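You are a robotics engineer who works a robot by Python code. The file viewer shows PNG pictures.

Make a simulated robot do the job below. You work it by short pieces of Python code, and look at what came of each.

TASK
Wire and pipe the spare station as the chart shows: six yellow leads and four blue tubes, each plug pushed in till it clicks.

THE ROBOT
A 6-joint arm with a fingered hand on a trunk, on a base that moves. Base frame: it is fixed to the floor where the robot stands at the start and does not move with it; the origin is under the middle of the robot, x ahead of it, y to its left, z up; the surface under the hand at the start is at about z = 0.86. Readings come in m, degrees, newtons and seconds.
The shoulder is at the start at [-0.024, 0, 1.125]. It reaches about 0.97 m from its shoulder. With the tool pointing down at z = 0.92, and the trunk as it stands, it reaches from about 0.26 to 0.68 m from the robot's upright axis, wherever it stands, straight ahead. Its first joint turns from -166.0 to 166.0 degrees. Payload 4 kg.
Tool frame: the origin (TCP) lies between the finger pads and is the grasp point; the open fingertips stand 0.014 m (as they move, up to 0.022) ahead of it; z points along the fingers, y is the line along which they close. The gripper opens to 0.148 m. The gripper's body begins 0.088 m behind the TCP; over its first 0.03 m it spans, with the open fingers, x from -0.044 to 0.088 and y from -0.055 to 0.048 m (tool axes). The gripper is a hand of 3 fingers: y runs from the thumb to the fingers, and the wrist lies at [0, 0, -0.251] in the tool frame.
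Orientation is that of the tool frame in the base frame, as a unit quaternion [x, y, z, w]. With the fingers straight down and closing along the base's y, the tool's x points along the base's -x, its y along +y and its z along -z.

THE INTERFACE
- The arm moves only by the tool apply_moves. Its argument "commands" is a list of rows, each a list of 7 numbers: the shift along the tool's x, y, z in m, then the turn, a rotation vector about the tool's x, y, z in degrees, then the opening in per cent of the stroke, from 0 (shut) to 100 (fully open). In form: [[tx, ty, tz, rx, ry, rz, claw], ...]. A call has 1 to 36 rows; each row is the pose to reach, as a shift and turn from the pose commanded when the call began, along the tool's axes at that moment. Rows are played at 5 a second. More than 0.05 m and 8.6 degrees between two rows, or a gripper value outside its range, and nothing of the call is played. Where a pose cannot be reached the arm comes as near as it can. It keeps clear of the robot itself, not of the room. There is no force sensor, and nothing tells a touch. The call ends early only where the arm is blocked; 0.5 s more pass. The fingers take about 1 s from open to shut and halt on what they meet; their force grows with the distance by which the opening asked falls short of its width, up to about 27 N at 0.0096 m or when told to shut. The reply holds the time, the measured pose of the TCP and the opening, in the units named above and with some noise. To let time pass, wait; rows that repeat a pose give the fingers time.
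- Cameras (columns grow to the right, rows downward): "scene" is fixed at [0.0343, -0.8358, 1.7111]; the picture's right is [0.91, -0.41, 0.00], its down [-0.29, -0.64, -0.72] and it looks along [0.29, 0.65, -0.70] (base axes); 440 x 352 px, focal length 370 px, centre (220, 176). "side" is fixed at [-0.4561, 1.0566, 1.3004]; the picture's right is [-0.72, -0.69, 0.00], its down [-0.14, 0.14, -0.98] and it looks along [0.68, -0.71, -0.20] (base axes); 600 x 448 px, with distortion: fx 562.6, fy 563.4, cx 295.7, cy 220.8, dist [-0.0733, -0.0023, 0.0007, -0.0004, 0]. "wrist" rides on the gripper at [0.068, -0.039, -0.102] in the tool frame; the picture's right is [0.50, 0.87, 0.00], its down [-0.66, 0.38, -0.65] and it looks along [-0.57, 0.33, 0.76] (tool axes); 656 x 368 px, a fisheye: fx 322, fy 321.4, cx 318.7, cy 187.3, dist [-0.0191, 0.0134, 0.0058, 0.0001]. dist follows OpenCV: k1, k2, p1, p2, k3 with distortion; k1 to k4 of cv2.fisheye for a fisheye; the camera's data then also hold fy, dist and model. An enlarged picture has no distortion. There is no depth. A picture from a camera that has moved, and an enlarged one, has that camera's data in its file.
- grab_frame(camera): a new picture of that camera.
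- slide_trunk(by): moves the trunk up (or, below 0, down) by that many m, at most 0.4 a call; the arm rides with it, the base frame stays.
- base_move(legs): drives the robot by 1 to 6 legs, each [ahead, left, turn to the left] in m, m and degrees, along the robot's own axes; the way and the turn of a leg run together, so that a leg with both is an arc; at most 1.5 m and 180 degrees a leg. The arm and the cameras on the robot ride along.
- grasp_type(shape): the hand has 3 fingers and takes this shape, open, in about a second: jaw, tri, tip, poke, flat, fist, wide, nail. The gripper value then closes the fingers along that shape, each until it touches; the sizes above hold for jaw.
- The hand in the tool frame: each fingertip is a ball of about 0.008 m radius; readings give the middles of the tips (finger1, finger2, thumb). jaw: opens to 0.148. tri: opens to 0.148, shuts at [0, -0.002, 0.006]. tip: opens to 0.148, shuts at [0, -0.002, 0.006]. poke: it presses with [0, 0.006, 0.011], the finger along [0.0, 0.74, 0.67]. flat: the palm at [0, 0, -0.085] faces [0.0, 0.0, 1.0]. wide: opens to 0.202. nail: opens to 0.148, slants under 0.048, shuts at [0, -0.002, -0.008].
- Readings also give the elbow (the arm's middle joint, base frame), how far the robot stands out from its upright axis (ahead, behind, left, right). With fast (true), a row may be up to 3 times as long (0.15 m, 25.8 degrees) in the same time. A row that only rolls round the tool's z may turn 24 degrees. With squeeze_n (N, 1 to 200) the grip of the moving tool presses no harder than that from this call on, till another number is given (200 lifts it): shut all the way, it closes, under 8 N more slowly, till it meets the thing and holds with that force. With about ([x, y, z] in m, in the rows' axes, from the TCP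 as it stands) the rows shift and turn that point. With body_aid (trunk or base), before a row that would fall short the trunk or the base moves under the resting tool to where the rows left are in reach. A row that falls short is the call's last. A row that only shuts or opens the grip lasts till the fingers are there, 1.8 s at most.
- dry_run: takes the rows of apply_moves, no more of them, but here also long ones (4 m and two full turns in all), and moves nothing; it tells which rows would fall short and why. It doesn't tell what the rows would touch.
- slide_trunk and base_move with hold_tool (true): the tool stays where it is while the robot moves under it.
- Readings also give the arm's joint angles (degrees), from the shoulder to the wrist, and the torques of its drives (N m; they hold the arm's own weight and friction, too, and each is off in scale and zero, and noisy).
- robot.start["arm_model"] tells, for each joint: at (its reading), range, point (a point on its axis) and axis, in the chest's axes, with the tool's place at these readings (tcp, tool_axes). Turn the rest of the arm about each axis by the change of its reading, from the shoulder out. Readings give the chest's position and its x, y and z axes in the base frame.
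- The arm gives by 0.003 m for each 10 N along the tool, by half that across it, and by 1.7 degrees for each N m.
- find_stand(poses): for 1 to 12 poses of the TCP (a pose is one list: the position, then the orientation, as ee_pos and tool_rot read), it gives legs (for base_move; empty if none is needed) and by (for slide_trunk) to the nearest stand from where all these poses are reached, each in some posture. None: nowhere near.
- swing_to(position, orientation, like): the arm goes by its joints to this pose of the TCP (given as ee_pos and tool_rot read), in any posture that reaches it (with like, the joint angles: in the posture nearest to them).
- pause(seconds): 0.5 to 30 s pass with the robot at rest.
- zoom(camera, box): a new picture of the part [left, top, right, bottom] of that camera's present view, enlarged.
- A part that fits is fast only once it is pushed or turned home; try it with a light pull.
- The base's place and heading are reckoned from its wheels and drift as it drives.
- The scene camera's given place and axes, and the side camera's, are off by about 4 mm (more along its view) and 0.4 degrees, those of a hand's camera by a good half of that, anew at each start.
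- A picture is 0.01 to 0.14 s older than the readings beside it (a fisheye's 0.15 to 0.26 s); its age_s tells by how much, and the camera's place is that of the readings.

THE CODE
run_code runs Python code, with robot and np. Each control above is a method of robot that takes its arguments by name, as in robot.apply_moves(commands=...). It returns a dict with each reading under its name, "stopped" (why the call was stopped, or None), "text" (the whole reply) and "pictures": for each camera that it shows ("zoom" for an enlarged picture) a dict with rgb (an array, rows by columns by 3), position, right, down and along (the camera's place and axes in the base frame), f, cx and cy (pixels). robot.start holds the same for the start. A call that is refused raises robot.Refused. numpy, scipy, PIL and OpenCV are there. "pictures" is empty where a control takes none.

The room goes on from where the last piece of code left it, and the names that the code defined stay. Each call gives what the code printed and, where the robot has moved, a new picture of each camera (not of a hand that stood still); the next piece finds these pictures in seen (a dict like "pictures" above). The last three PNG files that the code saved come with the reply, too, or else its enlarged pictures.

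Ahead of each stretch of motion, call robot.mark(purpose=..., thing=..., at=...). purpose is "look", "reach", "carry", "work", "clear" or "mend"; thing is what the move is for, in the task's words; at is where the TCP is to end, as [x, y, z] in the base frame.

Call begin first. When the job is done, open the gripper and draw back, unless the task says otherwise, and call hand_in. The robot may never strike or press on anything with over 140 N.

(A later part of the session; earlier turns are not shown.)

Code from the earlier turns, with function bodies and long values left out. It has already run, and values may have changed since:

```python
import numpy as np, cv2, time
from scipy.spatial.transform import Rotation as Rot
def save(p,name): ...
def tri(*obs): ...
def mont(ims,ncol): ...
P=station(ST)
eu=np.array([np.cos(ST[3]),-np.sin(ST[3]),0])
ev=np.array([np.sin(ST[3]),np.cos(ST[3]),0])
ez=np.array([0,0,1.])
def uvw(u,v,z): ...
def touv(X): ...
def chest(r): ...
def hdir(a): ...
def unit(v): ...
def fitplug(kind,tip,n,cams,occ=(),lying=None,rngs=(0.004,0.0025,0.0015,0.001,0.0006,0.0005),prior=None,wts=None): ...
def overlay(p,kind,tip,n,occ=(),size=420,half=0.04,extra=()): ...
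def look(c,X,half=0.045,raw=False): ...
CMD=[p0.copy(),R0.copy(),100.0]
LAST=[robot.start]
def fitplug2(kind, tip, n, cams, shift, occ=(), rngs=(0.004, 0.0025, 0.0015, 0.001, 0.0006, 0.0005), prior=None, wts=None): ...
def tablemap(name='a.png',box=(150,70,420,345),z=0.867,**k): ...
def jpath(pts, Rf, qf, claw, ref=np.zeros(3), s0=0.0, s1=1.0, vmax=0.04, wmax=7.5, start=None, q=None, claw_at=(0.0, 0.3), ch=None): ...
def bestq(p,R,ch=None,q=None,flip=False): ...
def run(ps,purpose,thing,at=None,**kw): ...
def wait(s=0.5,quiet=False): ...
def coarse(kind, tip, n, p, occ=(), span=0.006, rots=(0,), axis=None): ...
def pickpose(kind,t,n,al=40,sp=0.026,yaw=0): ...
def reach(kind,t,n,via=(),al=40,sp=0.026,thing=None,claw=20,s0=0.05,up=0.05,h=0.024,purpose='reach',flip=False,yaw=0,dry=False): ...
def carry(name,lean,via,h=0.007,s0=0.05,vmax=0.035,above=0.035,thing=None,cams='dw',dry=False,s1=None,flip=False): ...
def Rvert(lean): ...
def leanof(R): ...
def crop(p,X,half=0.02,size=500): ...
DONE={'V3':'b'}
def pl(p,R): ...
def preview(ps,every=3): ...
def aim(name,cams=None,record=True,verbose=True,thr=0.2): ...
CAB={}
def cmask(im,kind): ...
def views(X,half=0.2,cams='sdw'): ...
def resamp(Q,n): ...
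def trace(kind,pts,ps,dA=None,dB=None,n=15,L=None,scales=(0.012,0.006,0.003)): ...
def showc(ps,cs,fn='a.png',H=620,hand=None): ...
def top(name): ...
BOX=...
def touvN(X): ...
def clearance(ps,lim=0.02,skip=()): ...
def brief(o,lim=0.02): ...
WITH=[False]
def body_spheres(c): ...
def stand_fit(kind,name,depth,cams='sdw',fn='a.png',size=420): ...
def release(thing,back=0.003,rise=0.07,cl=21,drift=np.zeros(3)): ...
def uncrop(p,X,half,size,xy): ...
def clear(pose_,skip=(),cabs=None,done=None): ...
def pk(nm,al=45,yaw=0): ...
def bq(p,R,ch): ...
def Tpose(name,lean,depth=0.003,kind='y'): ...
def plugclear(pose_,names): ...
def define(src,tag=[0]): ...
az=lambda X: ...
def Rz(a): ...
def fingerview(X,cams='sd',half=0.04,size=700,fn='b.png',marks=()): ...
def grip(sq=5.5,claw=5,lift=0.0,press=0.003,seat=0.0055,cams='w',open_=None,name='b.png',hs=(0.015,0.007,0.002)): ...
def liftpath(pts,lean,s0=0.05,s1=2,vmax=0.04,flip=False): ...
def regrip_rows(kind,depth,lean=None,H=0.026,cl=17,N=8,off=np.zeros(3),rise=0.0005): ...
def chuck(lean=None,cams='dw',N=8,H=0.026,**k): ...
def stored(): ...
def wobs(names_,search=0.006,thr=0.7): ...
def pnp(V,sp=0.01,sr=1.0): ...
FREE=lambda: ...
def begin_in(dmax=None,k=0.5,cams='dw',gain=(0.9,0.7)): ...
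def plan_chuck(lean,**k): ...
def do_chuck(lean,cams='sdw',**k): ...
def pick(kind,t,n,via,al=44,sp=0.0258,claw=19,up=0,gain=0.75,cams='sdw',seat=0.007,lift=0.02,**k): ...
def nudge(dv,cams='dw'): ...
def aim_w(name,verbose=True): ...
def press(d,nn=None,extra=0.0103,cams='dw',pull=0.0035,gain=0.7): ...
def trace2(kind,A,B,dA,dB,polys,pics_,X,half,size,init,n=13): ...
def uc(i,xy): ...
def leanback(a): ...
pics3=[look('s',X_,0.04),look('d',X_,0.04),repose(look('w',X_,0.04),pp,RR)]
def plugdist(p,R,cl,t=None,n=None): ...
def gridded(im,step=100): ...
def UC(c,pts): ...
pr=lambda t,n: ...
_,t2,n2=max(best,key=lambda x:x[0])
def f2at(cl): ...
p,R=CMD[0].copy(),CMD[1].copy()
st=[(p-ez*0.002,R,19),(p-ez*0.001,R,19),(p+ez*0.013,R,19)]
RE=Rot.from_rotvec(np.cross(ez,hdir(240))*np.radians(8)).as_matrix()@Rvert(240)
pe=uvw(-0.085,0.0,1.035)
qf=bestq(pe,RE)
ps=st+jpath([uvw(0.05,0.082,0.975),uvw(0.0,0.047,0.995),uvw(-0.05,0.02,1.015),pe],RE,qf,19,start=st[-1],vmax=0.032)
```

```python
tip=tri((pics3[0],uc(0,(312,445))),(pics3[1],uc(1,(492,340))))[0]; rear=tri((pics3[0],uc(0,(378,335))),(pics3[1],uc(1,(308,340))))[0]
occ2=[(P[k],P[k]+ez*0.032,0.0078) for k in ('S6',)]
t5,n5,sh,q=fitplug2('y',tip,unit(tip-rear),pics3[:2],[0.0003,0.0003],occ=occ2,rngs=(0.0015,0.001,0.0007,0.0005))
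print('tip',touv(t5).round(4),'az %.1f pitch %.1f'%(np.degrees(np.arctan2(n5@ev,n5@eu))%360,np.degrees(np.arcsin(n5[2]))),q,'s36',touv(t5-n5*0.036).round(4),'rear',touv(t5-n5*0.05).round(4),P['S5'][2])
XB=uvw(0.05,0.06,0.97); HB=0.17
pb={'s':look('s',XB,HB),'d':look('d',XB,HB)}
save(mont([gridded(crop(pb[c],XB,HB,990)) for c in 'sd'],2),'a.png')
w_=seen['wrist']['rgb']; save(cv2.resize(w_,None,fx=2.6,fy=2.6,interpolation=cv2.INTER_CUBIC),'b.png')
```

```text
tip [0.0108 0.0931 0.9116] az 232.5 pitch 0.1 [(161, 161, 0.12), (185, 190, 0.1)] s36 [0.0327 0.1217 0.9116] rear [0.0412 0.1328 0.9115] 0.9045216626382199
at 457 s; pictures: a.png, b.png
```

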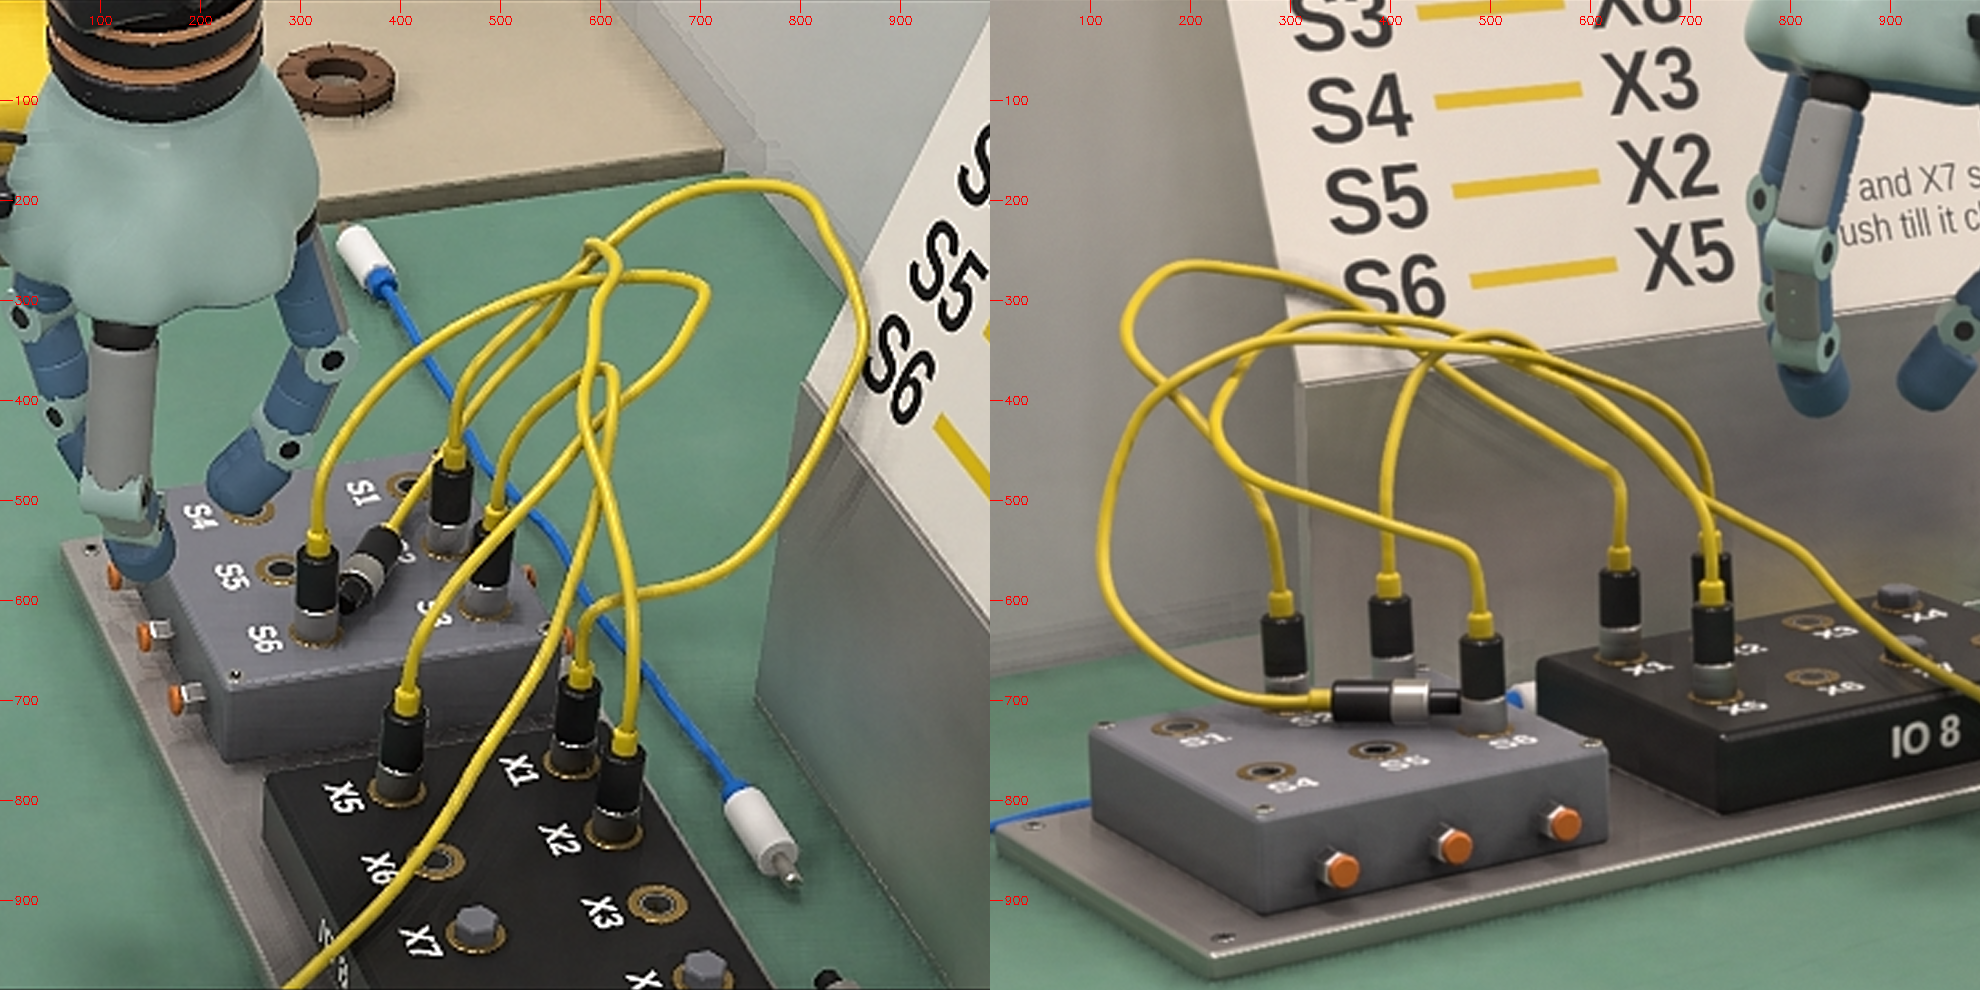

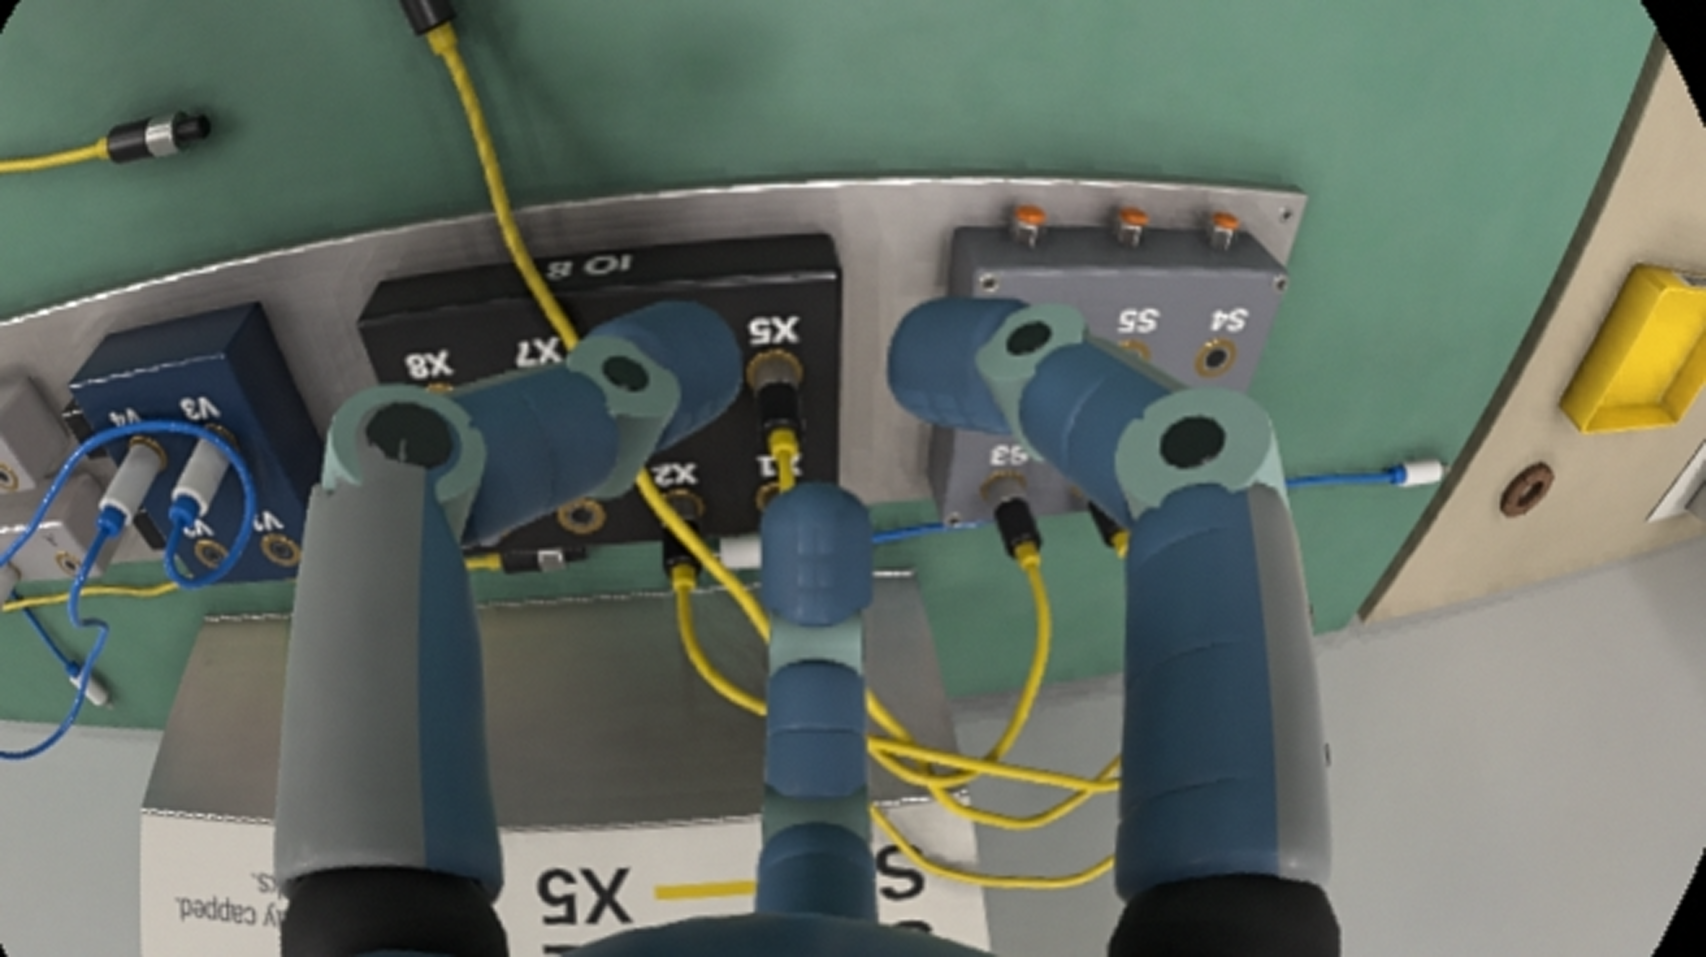

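```python
pol={'s':[[(400,518),(435,460),(480,400),(530,340),(565,290),(590,245),(612,262),(597,320),(587,400),(600,470),(622,560),(630,650),(625,730)]],
     'd':[[(320,702),(250,698),(185,670),(130,620),(112,550),(125,470),(160,395),(230,355),(320,338),(430,345),(540,362),(620,385),(690,420),(718,480),(720,530)]]}
c5=trace2('y',t5-n5*0.05,P['X2']+ez*0.04,-n5,ez,pol,pb,XB,HB,990,[uvw(0.08,0.18,0.94),uvw(0.09,0.17,1.0),uvw(0.08,0.09,1.03),uvw(0.07,0.0,1.01),uvw(0.062,-0.035,0.97)],n=15)
pol={'s':[[(318,530),(325,460),(380,380),(460,318),(560,283),(650,275),(705,292),(670,355),(610,405),(530,490),(450,575),(415,640),(408,685)]],
     'd':[[(490,610),(478,555),(400,525),(300,495),(245,460),(225,415),(255,350),(330,318),(420,322),(520,352),(600,400),(680,465),(718,520),(722,580)]]}
c6=trace2('y',P['S6']+ez*0.04,P['X5']+ez*0.04,ez,ez,pol,pb,XB,HB,990,[uvw(0.005,0.1,0.97),uvw(0.05,0.155,0.99),uvw(0.11,0.11,1.02),uvw(0.07,0.04,1.01),uvw(0.01,0.0,0.97)],n=15)
tl=tablemap('b.png')
X_=uvw(-0.13,-0.075,0.875); three(X_,0.05,'c.png')
print(touvN(c5[::5]).round(3).tolist()); print(touvN(c6[::5]).round(3).tolist())
showc([pb['s'],pb['d']],[c5,c6],'a.png',H=800)
```

```text
[[0.041, 0.133, 0.912], [0.056, 0.151, 0.913], [0.071, 0.167, 0.921], [0.089, 0.176, 0.934], [0.104, 0.177, 0.95], [0.107, 0.171, 0.973], [0.105, 0.166, 0.996], [0.102, 0.152, 1.011], [0.105, 0.129, 1.018], [0.104, 0.11, 1.021], [0.084, 0.098, 1.024], [0.087, 0.08, 1.02], [0.084, 0.059, 1.016], [0.07, 0.038, 1.012], [0.067, 0.015, 1.004], [0.065, -0.008, 0.995], [0.063, -0.027, 0.982], [0.062, -0.038, 0.961]]
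[[0.0, 0.09, 0.945], [0.001, 0.095, 0.966], [0.012, 0.11, 0.974], [0.028, 0.126, 0.976], [0.047, 0.137, 0.982], [0.068, 0.143, 0.989], [0.089, 0.14, 0.995], [0.105, 0.131, 1.008], [0.116, 0.114, 1.016], [0.123, 0.093, 1.018], [0.124, 0.073, 1.027], [0.111, 0.058, 1.022], [0.091, 0.045, 1.016], [0.071, 0.033, 1.012], [0.052, 0.022, 1.002], [0.033, 0.015, 0.99], [0.014, 0.006, 0.978], [0.002, 0.0, 0.959]]
at 457 s; pictures: b.png, c.png, a.png
```

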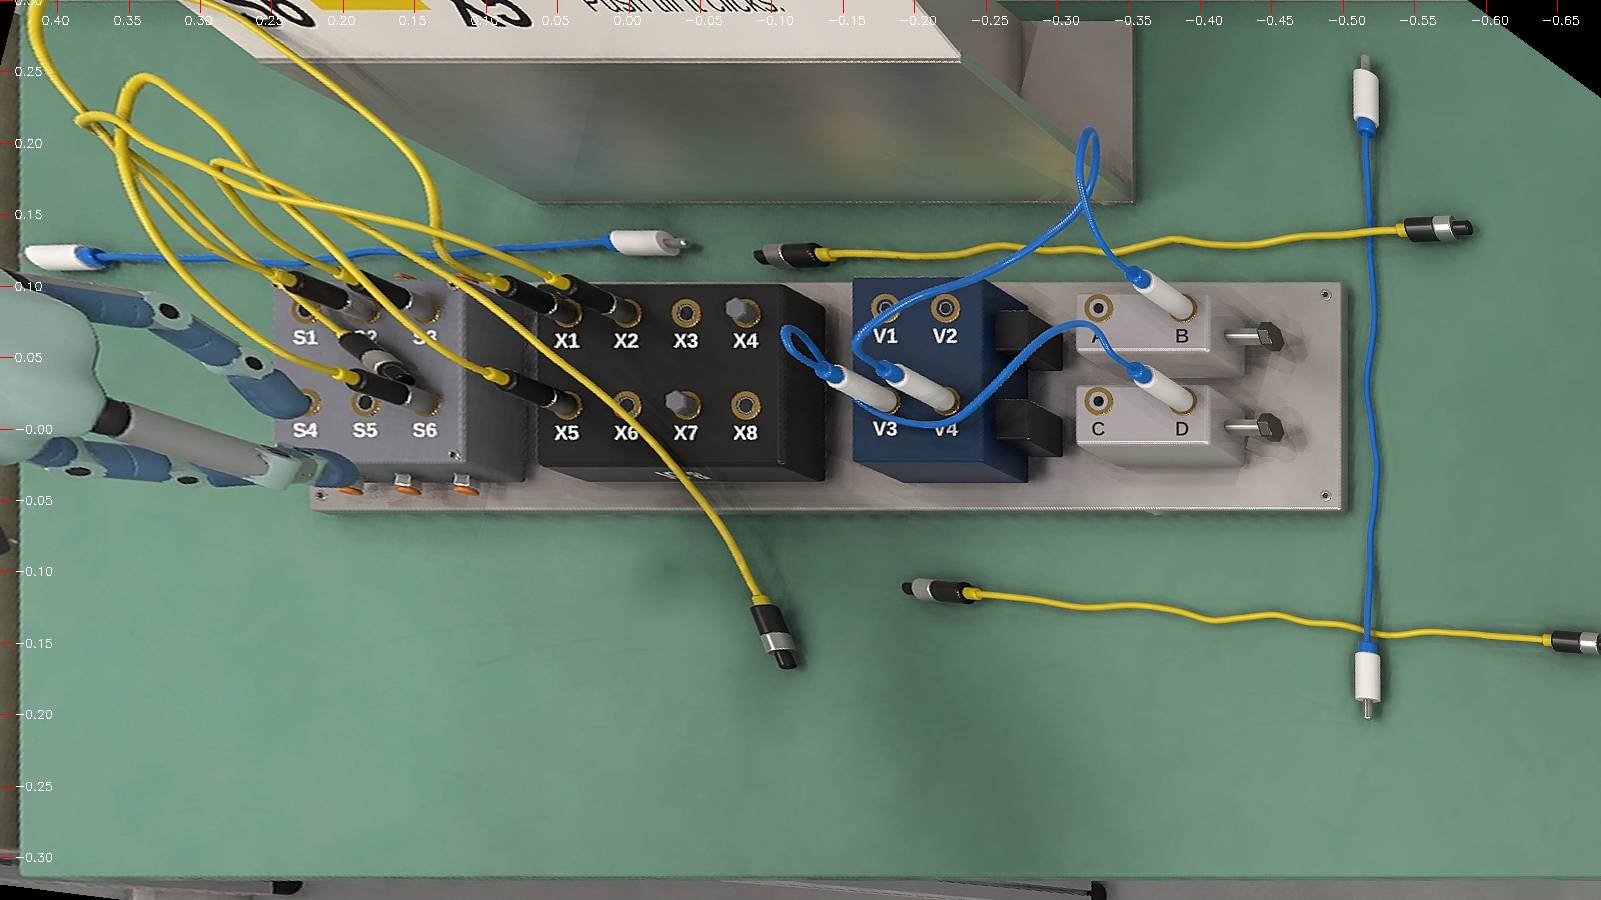

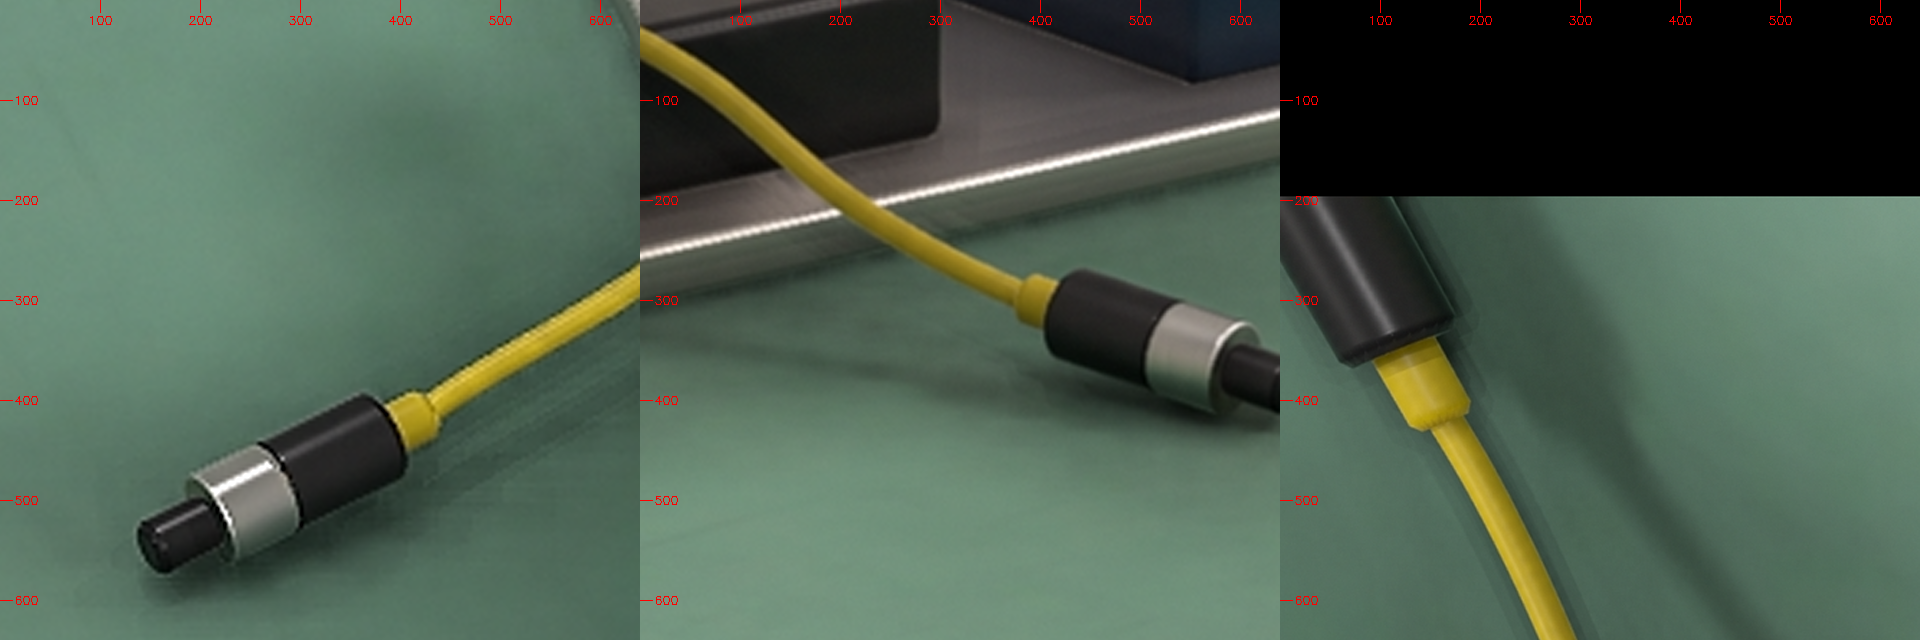

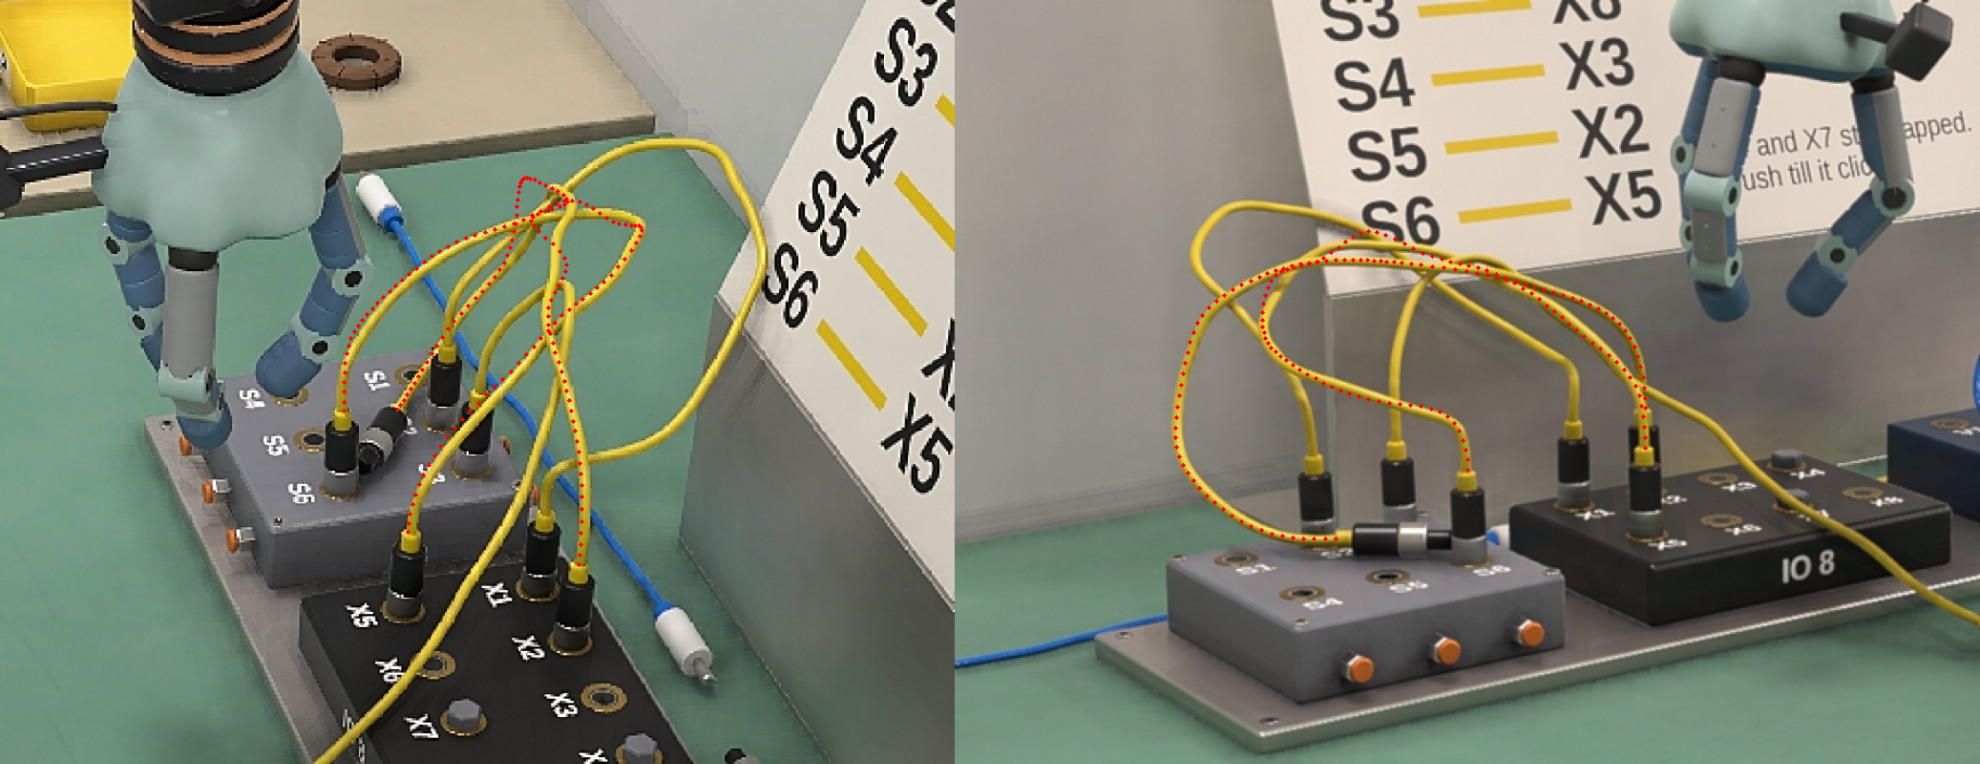

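```python
CAB['S5']=c5; CAB['X5']=c6
pol={'s':[[(497,505),(505,450),(545,395),(600,368),(615,400),(600,480),(575,580),(535,675),(470,785),(400,885),(290,985)]],
     'd':[[(397,575),(400,470),(420,390),(460,345),(510,335),(570,370),(640,430),(720,505),(810,555),(880,625),(985,695)]]}
X_=uvw(-0.142,-0.103,0.873); three(X_,0.045,'c.png')
pic=pics3[:2]; t,n=uvw(-0.165,-0.112,0.866),unit(hdir(200)-ez*0.22)
b=coarse('y',t,n,pic[0],span=0.008,rots=np.arange(-9,10,3),axis=ez); t,n=b[1],b[2]
t,n,q=fitplug('y',t,n,pic,rngs=(0.004,0.0025,0.0015,0.001,0.0006,0.0005)); save(mont([overlay(p,'y',t,n,size=500) for p in pic],2),'b.png')
print('tip',touv(t).round(4),'az %.1f pitch %.1f'%(np.degrees(np.arctan2(n@ev,n@eu))%360,np.degrees(np.arcsin(n[2]))),q,'s36',touv(t-n*0.036).round(4))
c3=trace2('y',P['S3']+ez*0.04,t-n*0.05,ez,-n,pol,pb,XB,HB,990,[uvw(0.07,0.09,0.99),uvw(0.09,0.06,1.02),uvw(0.05,0.0,0.98),uvw(0.0,-0.04,0.93),uvw(-0.07,-0.075,0.89)],n=15)
print(touvN(c3[::5]).round(3).tolist()); CAB['Y3']=c3
showc([pb['s'],pb['d']],[c3],'a.png',H=800)
for al in (34,40,44):
    pg,R,pin,nh=pickpose('y',t,n,al,0.0262,0); print(al,(R.T@n).round(2),touv(pg).round(4),'tilt',np.degrees(np.arccos(-R[2,2])).round(1),'lean',leanof(R).round(0),bq(pg,R,chest(LAST[0])).round(0),brief(clear((pg,R,19)),0.02))
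print(BOX)
```

```text
tip [-0.1666 -0.1111  0.8665] az 196.4 pitch -5.8 [(195, 197, 0.12), (192, 193, 0.1)] s36 [-0.1322 -0.101   0.8702]
[[0.062, 0.09, 0.945], [0.064, 0.089, 0.967], [0.071, 0.083, 0.987], [0.077, 0.072, 1.005], [0.08, 0.054, 1.017], [0.078, 0.033, 1.017], [0.069, 0.017, 1.004], [0.06, 0.003, 0.989], [0.05, -0.01, 0.973], [0.038, -0.021, 0.958], [0.023, -0.035, 0.949], [0.008, -0.047, 0.937], [-0.007, -0.055, 0.922], [-0.023, -0.064, 0.909], [-0.042, -0.073, 0.901], [-0.062, -0.08, 0.893], [-0.082, -0.086, 0.884], [-0.102, -0.092, 0.875]]
34 [-0.   -0.47  0.88] [-0.1315 -0.1008  0.8832] tilt 56.0 lean -164.0 [ 1. 52. 84. -7. 92. -5.] cS5 -20 cY3 -10 X -4 table 1 cX1 7 cX5 8 plate 13
40 [ 0.   -0.56  0.83] [-0.1325 -0.1011  0.8832] tilt 50.0 lean -164.0 [ 2. 48. 89. -7. 85. -5.] cY3 1 table 1 cS5 1 X 7 plate 18 cX5 19
44 [-0.   -0.62  0.79] [-0.1332 -0.1013  0.8831] tilt 46.0 lean -164.0 [ 2. 45. 93. -6. 80. -5.] table 1 cY3 9 X 14 cS5 17
{'S': (-0.036, 0.082, 0.07, 0.19, 0.9045), 'X': (-0.036, 0.082, -0.14, 0.02, 0.9005), 'V': (-0.036, 0.082, -0.28, -0.2, 0.9065), 'cyl': (-0.025, 0.075, -0.435, -0.345, 0.9065), 'sol': (-0.02, 0.07, -0.305, -0.28, 0.9), 'plate': (-0.057, 0.102, -0.5, 0.22, 0.868), 'stand': (0.155, 0.3, -0.352, 0.074, 0.993), 'table': (-0.31, 0.29, -0.72, 0.42, np.float64(0.8596216626382199))}
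at 457 s; pictures: c.png, b.png, a.png
```

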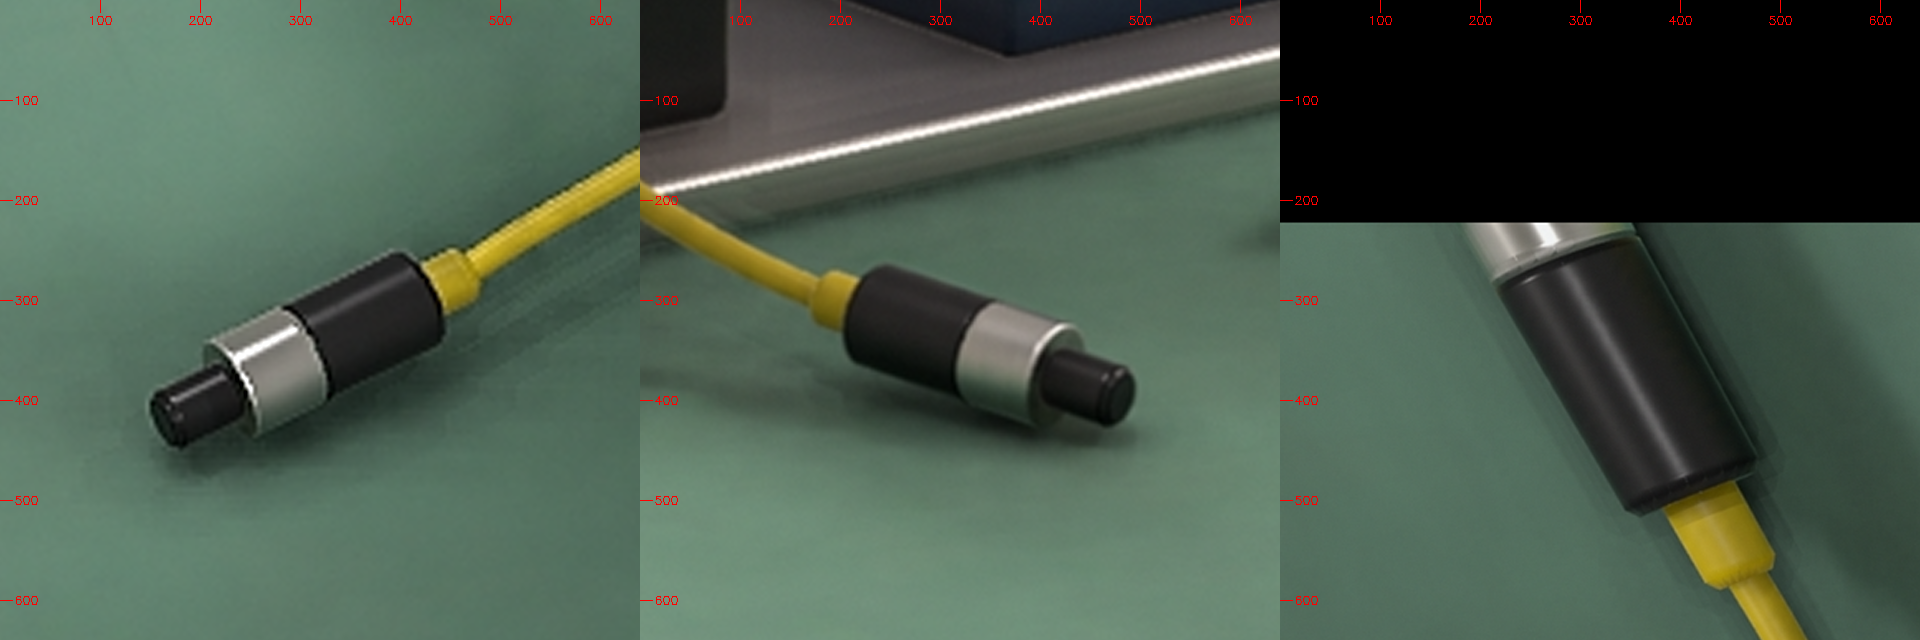

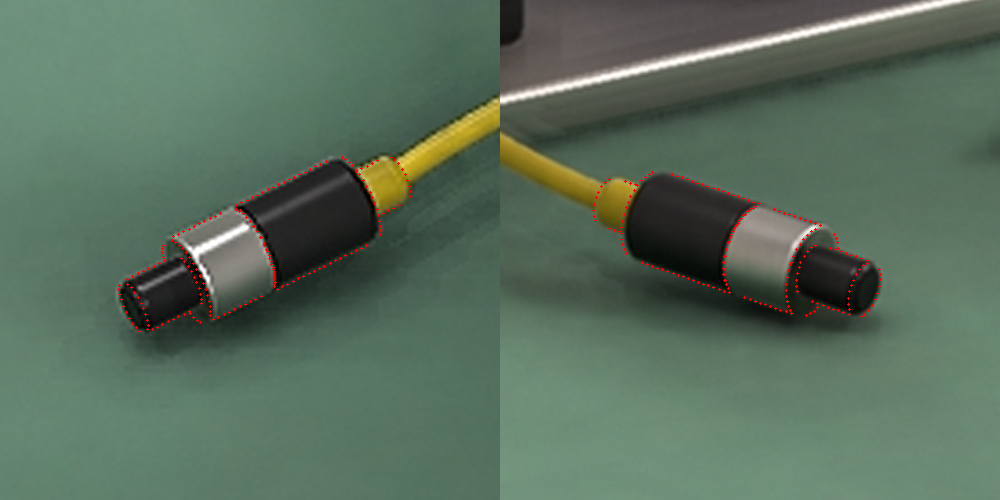

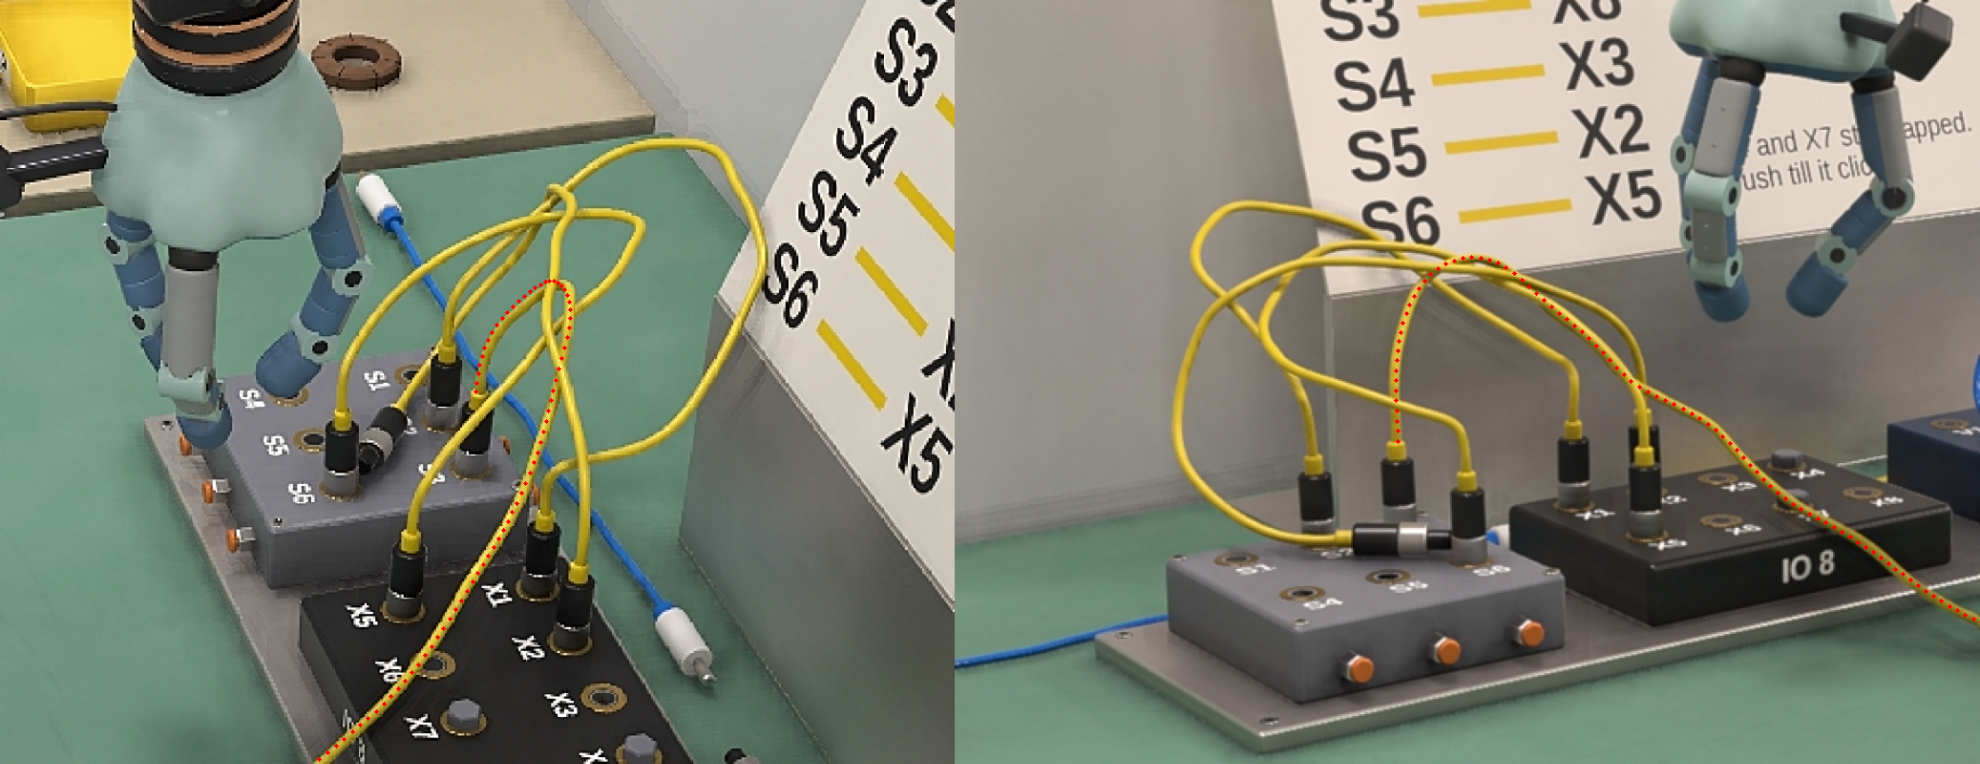

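```python
ps=reach('y',t,n,via=[uvw(-0.125,-0.07,1.0)],al=44,sp=0.0262,claw=19,up=0,dry=True); clearance(ps)
ch=chest(LAST[0]); cab={k:v for k,v in CAB.items() if k!='Y3'}
for lean in (130,140,150,200,210,216,222,228,234,240,250):
    p_,R_=Tpose('X8',lean); q=bq(p_,R_,ch); print(lean,q.round(0),brief(clear((p_,R_,8),cabs=cab),0.02))
for lean in (210,225,240,255):
    R_=Rvert(lean); p_=P['X8']+ez*0.038; print('chuck',lean,bq(p_,R_,ch).round(0),brief(clear((p_-ez*0.01,R_,19),cabs=cab),0.02))
```

```text
q [ 2. 43. 92. -6. 83. -6.]
rows 12 margin 27 maxstep 6 err 0.0000 q end [ 2. 43. 92. -6. 83. -6.] min|q6| 47
clear mm(row): 
130 [-10.  26. 122. -83.  40. 142.] X 8 cX5 9
140 [ -8.  23. 128. -97.  35. 147.] X 8
150 [  -5.   21.  132. -115.   31.  153.] X 8
200 [  19.   20.  135.  133.   30. -159.] X 8
210 [  23.   22.  132.  114.   33. -152.] X 8
216 [  25.   23.  129.  104.   36. -148.] X 8
222 [  27.   24.  127.   94.   38. -145.] X 8
228 [  28.   26.  123.   86.   41. -143.] X 8
234 [  29.   27.  120.   79.   45. -142.] X 8
240 [  30.   29.  117.   72.   48. -141.] X 8
250 [  30.   32.  110.   63.   54. -140.] X 8 cV3 18 V 18 pV3 19
chuck 210 [ 10.  26. 103.   2.  43. -32.] X 13
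chuck 225 [ 10.  26. 103.   2.  43. -47.] X 13
chuck 240 [ 10.  26. 103.   2.  43. -62.] X 13
chuck 255 [ 10.  26. 103.   2.  43. -77.] X 13
at 457 s; pictures: none, as the robot has not moved
```

```python
out=pick('y',t,n,[uvw(-0.125,-0.07,1.0)],sp=0.0262,seat=0.0078,cams='dw')
if out is not None:
    CAB.pop('Y3',None)
    via=[uvw(-0.10,-0.103,0.94),uvw(-0.05,-0.112,0.985)]
    ps=carry('X8',228,via,s0=0.05,dry=True,above=0.022); clearance(ps); preview(ps,2)
```

```text
q [ 2. 43. 92. -6. 83. -6.]
rows 12 margin 27 maxstep 6 err 0.0000 q end [ 2. 43. 92. -6. 83. -6.] min|q6| 47
t 459.5 stop None uvz [-0.129  -0.1004  0.906 ] err(world mm) [ 0.3 -0.3 -1.1] rot [-0.05  0.12 -0.03] gap 0.029
  tips [[19.1, 11.5, 5.8], [-19.2, 11.0, 6.5], [-0.4, -22.0, 5.5]] q [1.9, 43.1, 0.0, 92.1, -6.4, 83.0, -5.7] tq [-0.42, -21.34, -0.19, -4.12, -0.08, 0.79, -0.03]
hand camera: shift uvz [-0.7 -0.5 -0.3] ang -163.3 [(127, 139, 0.05)] score 4.4
rows 7 margin 34 maxstep 1 err 0.0000 q end [ 2. 46. 92. -7. 79. -5.] min|q6| 79
t 461.8 stop None uvz [-0.1343 -0.1019  0.8766] err(world mm) [-0.6 -0.2  1.5] rot [ 0.24  0.06 -0.25] gap 0.0159
  tips [[14.3, 5.8, 5.5], [-12.3, 5.5, 5.2], [0.4, -12.6, 5.3]] q [2.0, 46.2, 0.0, 92.5, -6.5, 79.5, -5.4] tq [-0.14, -19.06, -0.08, -3.5, -0.01, -0.11, 0.07]
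table force [0.7 0.4 5.4]
t 463.1 stop None uvz [-0.1337 -0.1006  0.9021] err(world mm) [ 0.2  1.  -0.8] rot [ 0.24  0.06 -0.25] gap 0.0147
  tips [[14.1, 6.6, 4.3], [-12.8, 6.1, 4.4], [0.7, -11.1, 4.2]] q [2.0, 43.1, 0.0, 93.4, -6.4, 81.6, -5.7] tq [-0.46, -21.17, 0.31, -4.56, -0.07, 0.95, 0.02]
tip [ -0.6 -15.5  36.2] alpha 35.3 side -1.0 tilt 81.3 sp 28.2 off [ 0.  -1.4 -1. ] [(156, 159, 0.09), (110, 125, 0.06)] score [3.8, 4.3] shifts [[1.1, 0.3, -0.6], [0.0, -0.0, -0.0]]
q [  26.   23.  121.   72.   37. -127.]
rows 17 margin 26 maxstep 9 err 0.0000 q end [  26.   23.  121.   72.   37. -127.] min|q6| 37
clear mm(row): X 6(16)
0 tip [-0.165 -0.114  0.9  ] nose az -163 pitch -9 hand lean 15/45 low 0.896 cam [-0.103 -0.022  1.024]
2 tip [-0.154 -0.114  0.915] nose az -165 pitch -16 hand lean 0/41 low 0.912 cam [-0.099 -0.055  1.059]
4 tip [-0.143 -0.112  0.922] nose az -169 pitch -24 hand lean 343/37 low 0.922 cam [-0.103 -0.089  1.081]
6 tip [-0.129 -0.109  0.928] nose az -175 pitch -34 hand lean 324/35 low 0.933 cam [-0.113 -0.12   1.093]
8 tip [-0.11  -0.107  0.935] nose az 178 pitch -46 hand lean 302/34 low 0.946 cam [-0.127 -0.143  1.096]
10 tip [-0.086 -0.105  0.939] nose az 169 pitch -59 hand lean 280/33 low 0.956 cam [-0.14  -0.156  1.088]
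12 tip [-0.056 -0.108  0.937] nose az 158 pitch -73 hand lean 257/34 low 0.954 cam [-0.146 -0.158  1.067]
14 tip [-0.014 -0.117  0.931] nose az 146 pitch -87 hand lean 234/35 low 0.948 cam [-0.134 -0.153  1.04 ]
16 tip [ 0.    -0.12   0.908] nose az 50 pitch nan hand lean 230/35 low 0.924 cam [-0.124 -0.152  1.013]
at 463 s; pictures: scene, wrist, side, a.png, b.png
```

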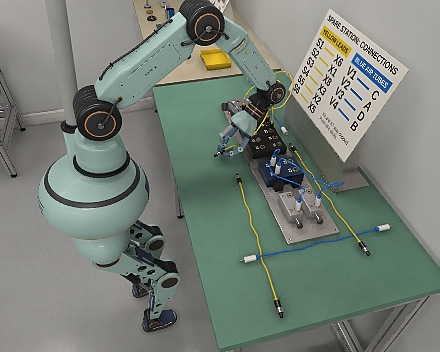

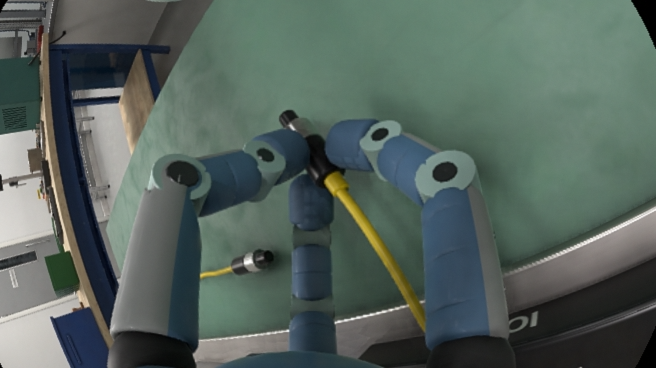

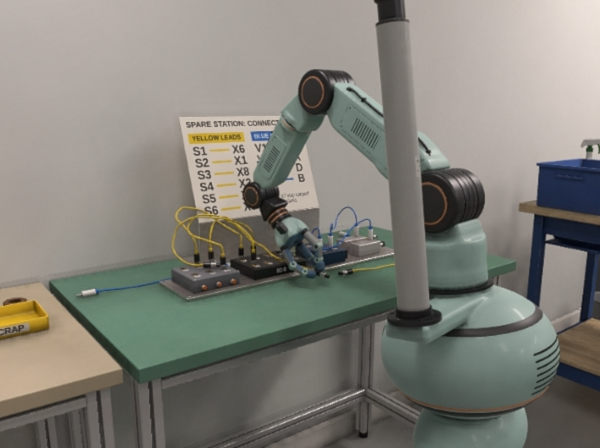

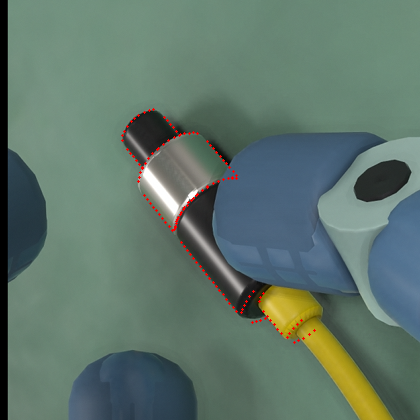

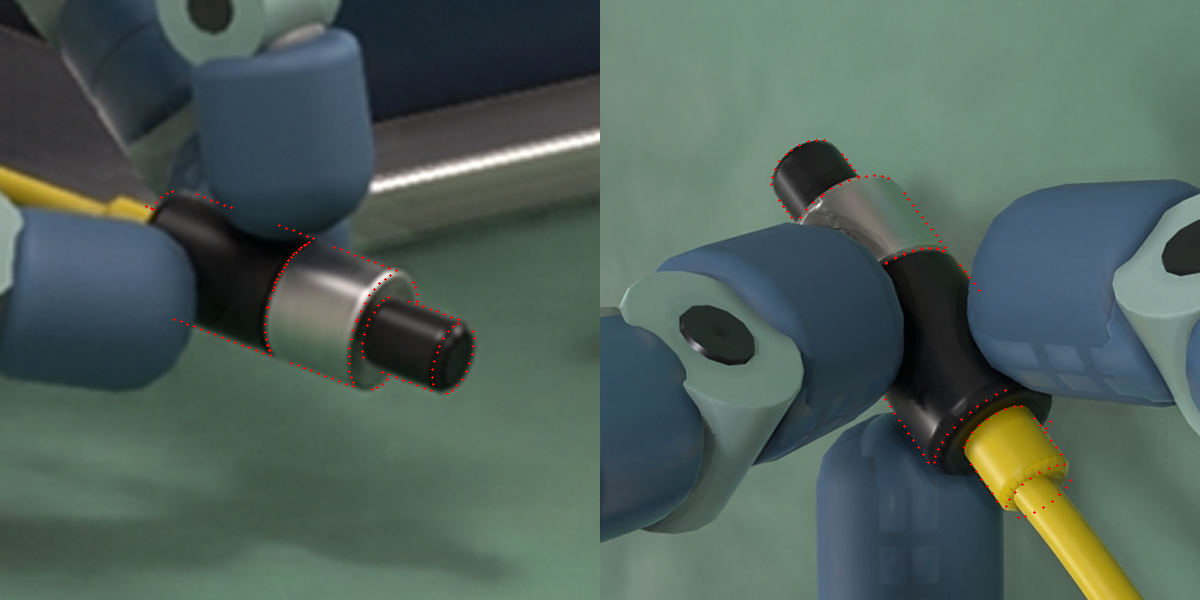

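```python
r=carry('X8',228,via,s0=0.05,above=0.022,cams='sdw')
showc(views(uvw(0.02,-0.06,0.97),0.2,'sd'),[],'b.png',H=700)
```

```text
q [  26.   23.  121.   72.   37. -127.]
rows 17 margin 26 maxstep 9 err 0.0000 q end [  26.   23.  121.   72.   37. -127.] min|q6| 37
t 466.9 stop None uvz [-0.0053 -0.1262  0.9448] err(world mm) [ 0.1 -0.  -1.2] rot [-0.2  -0.18  0.02] gap 0.0143
  tips [[14.0, 6.1, 5.1], [-12.4, 5.3, 4.8], [0.7, -11.1, 4.2]] q [25.7, 22.9, 0.0, 120.6, 72.3, 37.2, -127.3] tq [1.08, -16.74, -0.17, -4.97, 0.3, 0.38, 0.05]
tip [  0.3 -14.1  37.8] alpha 31.9 side 0.2 tilt 3.6 sp 28.7 off [ 0.1 -1.6 -1. ] [(37, 109, 0.01), (106, 110, 0.01), (122, 128, 0.08)] score [3.6, 1.3, 4.7] shifts [[0.5, 0.8, 1.3], [0.7, 0.2, 1.1], [0.0, -0.0, 0.0]]
[('s', 0.75, [0.3, -0.4, -0.2], [1.4, 3.1, 7.3]), ('d', 0.84, [0.1, 0.0, 0.1], [1.8, 2.1, 6.9]), ('w', 0.89, [-0.8, -0.4, -1.0], [2.1, 2.4, 6.9])]
tip - socket (u,v,z mm) [0.87 2.79 7.4 ] sd [0.13 0.1  0.12]
at 467 s; pictures: scene, wrist, side, a.png, b.png
```

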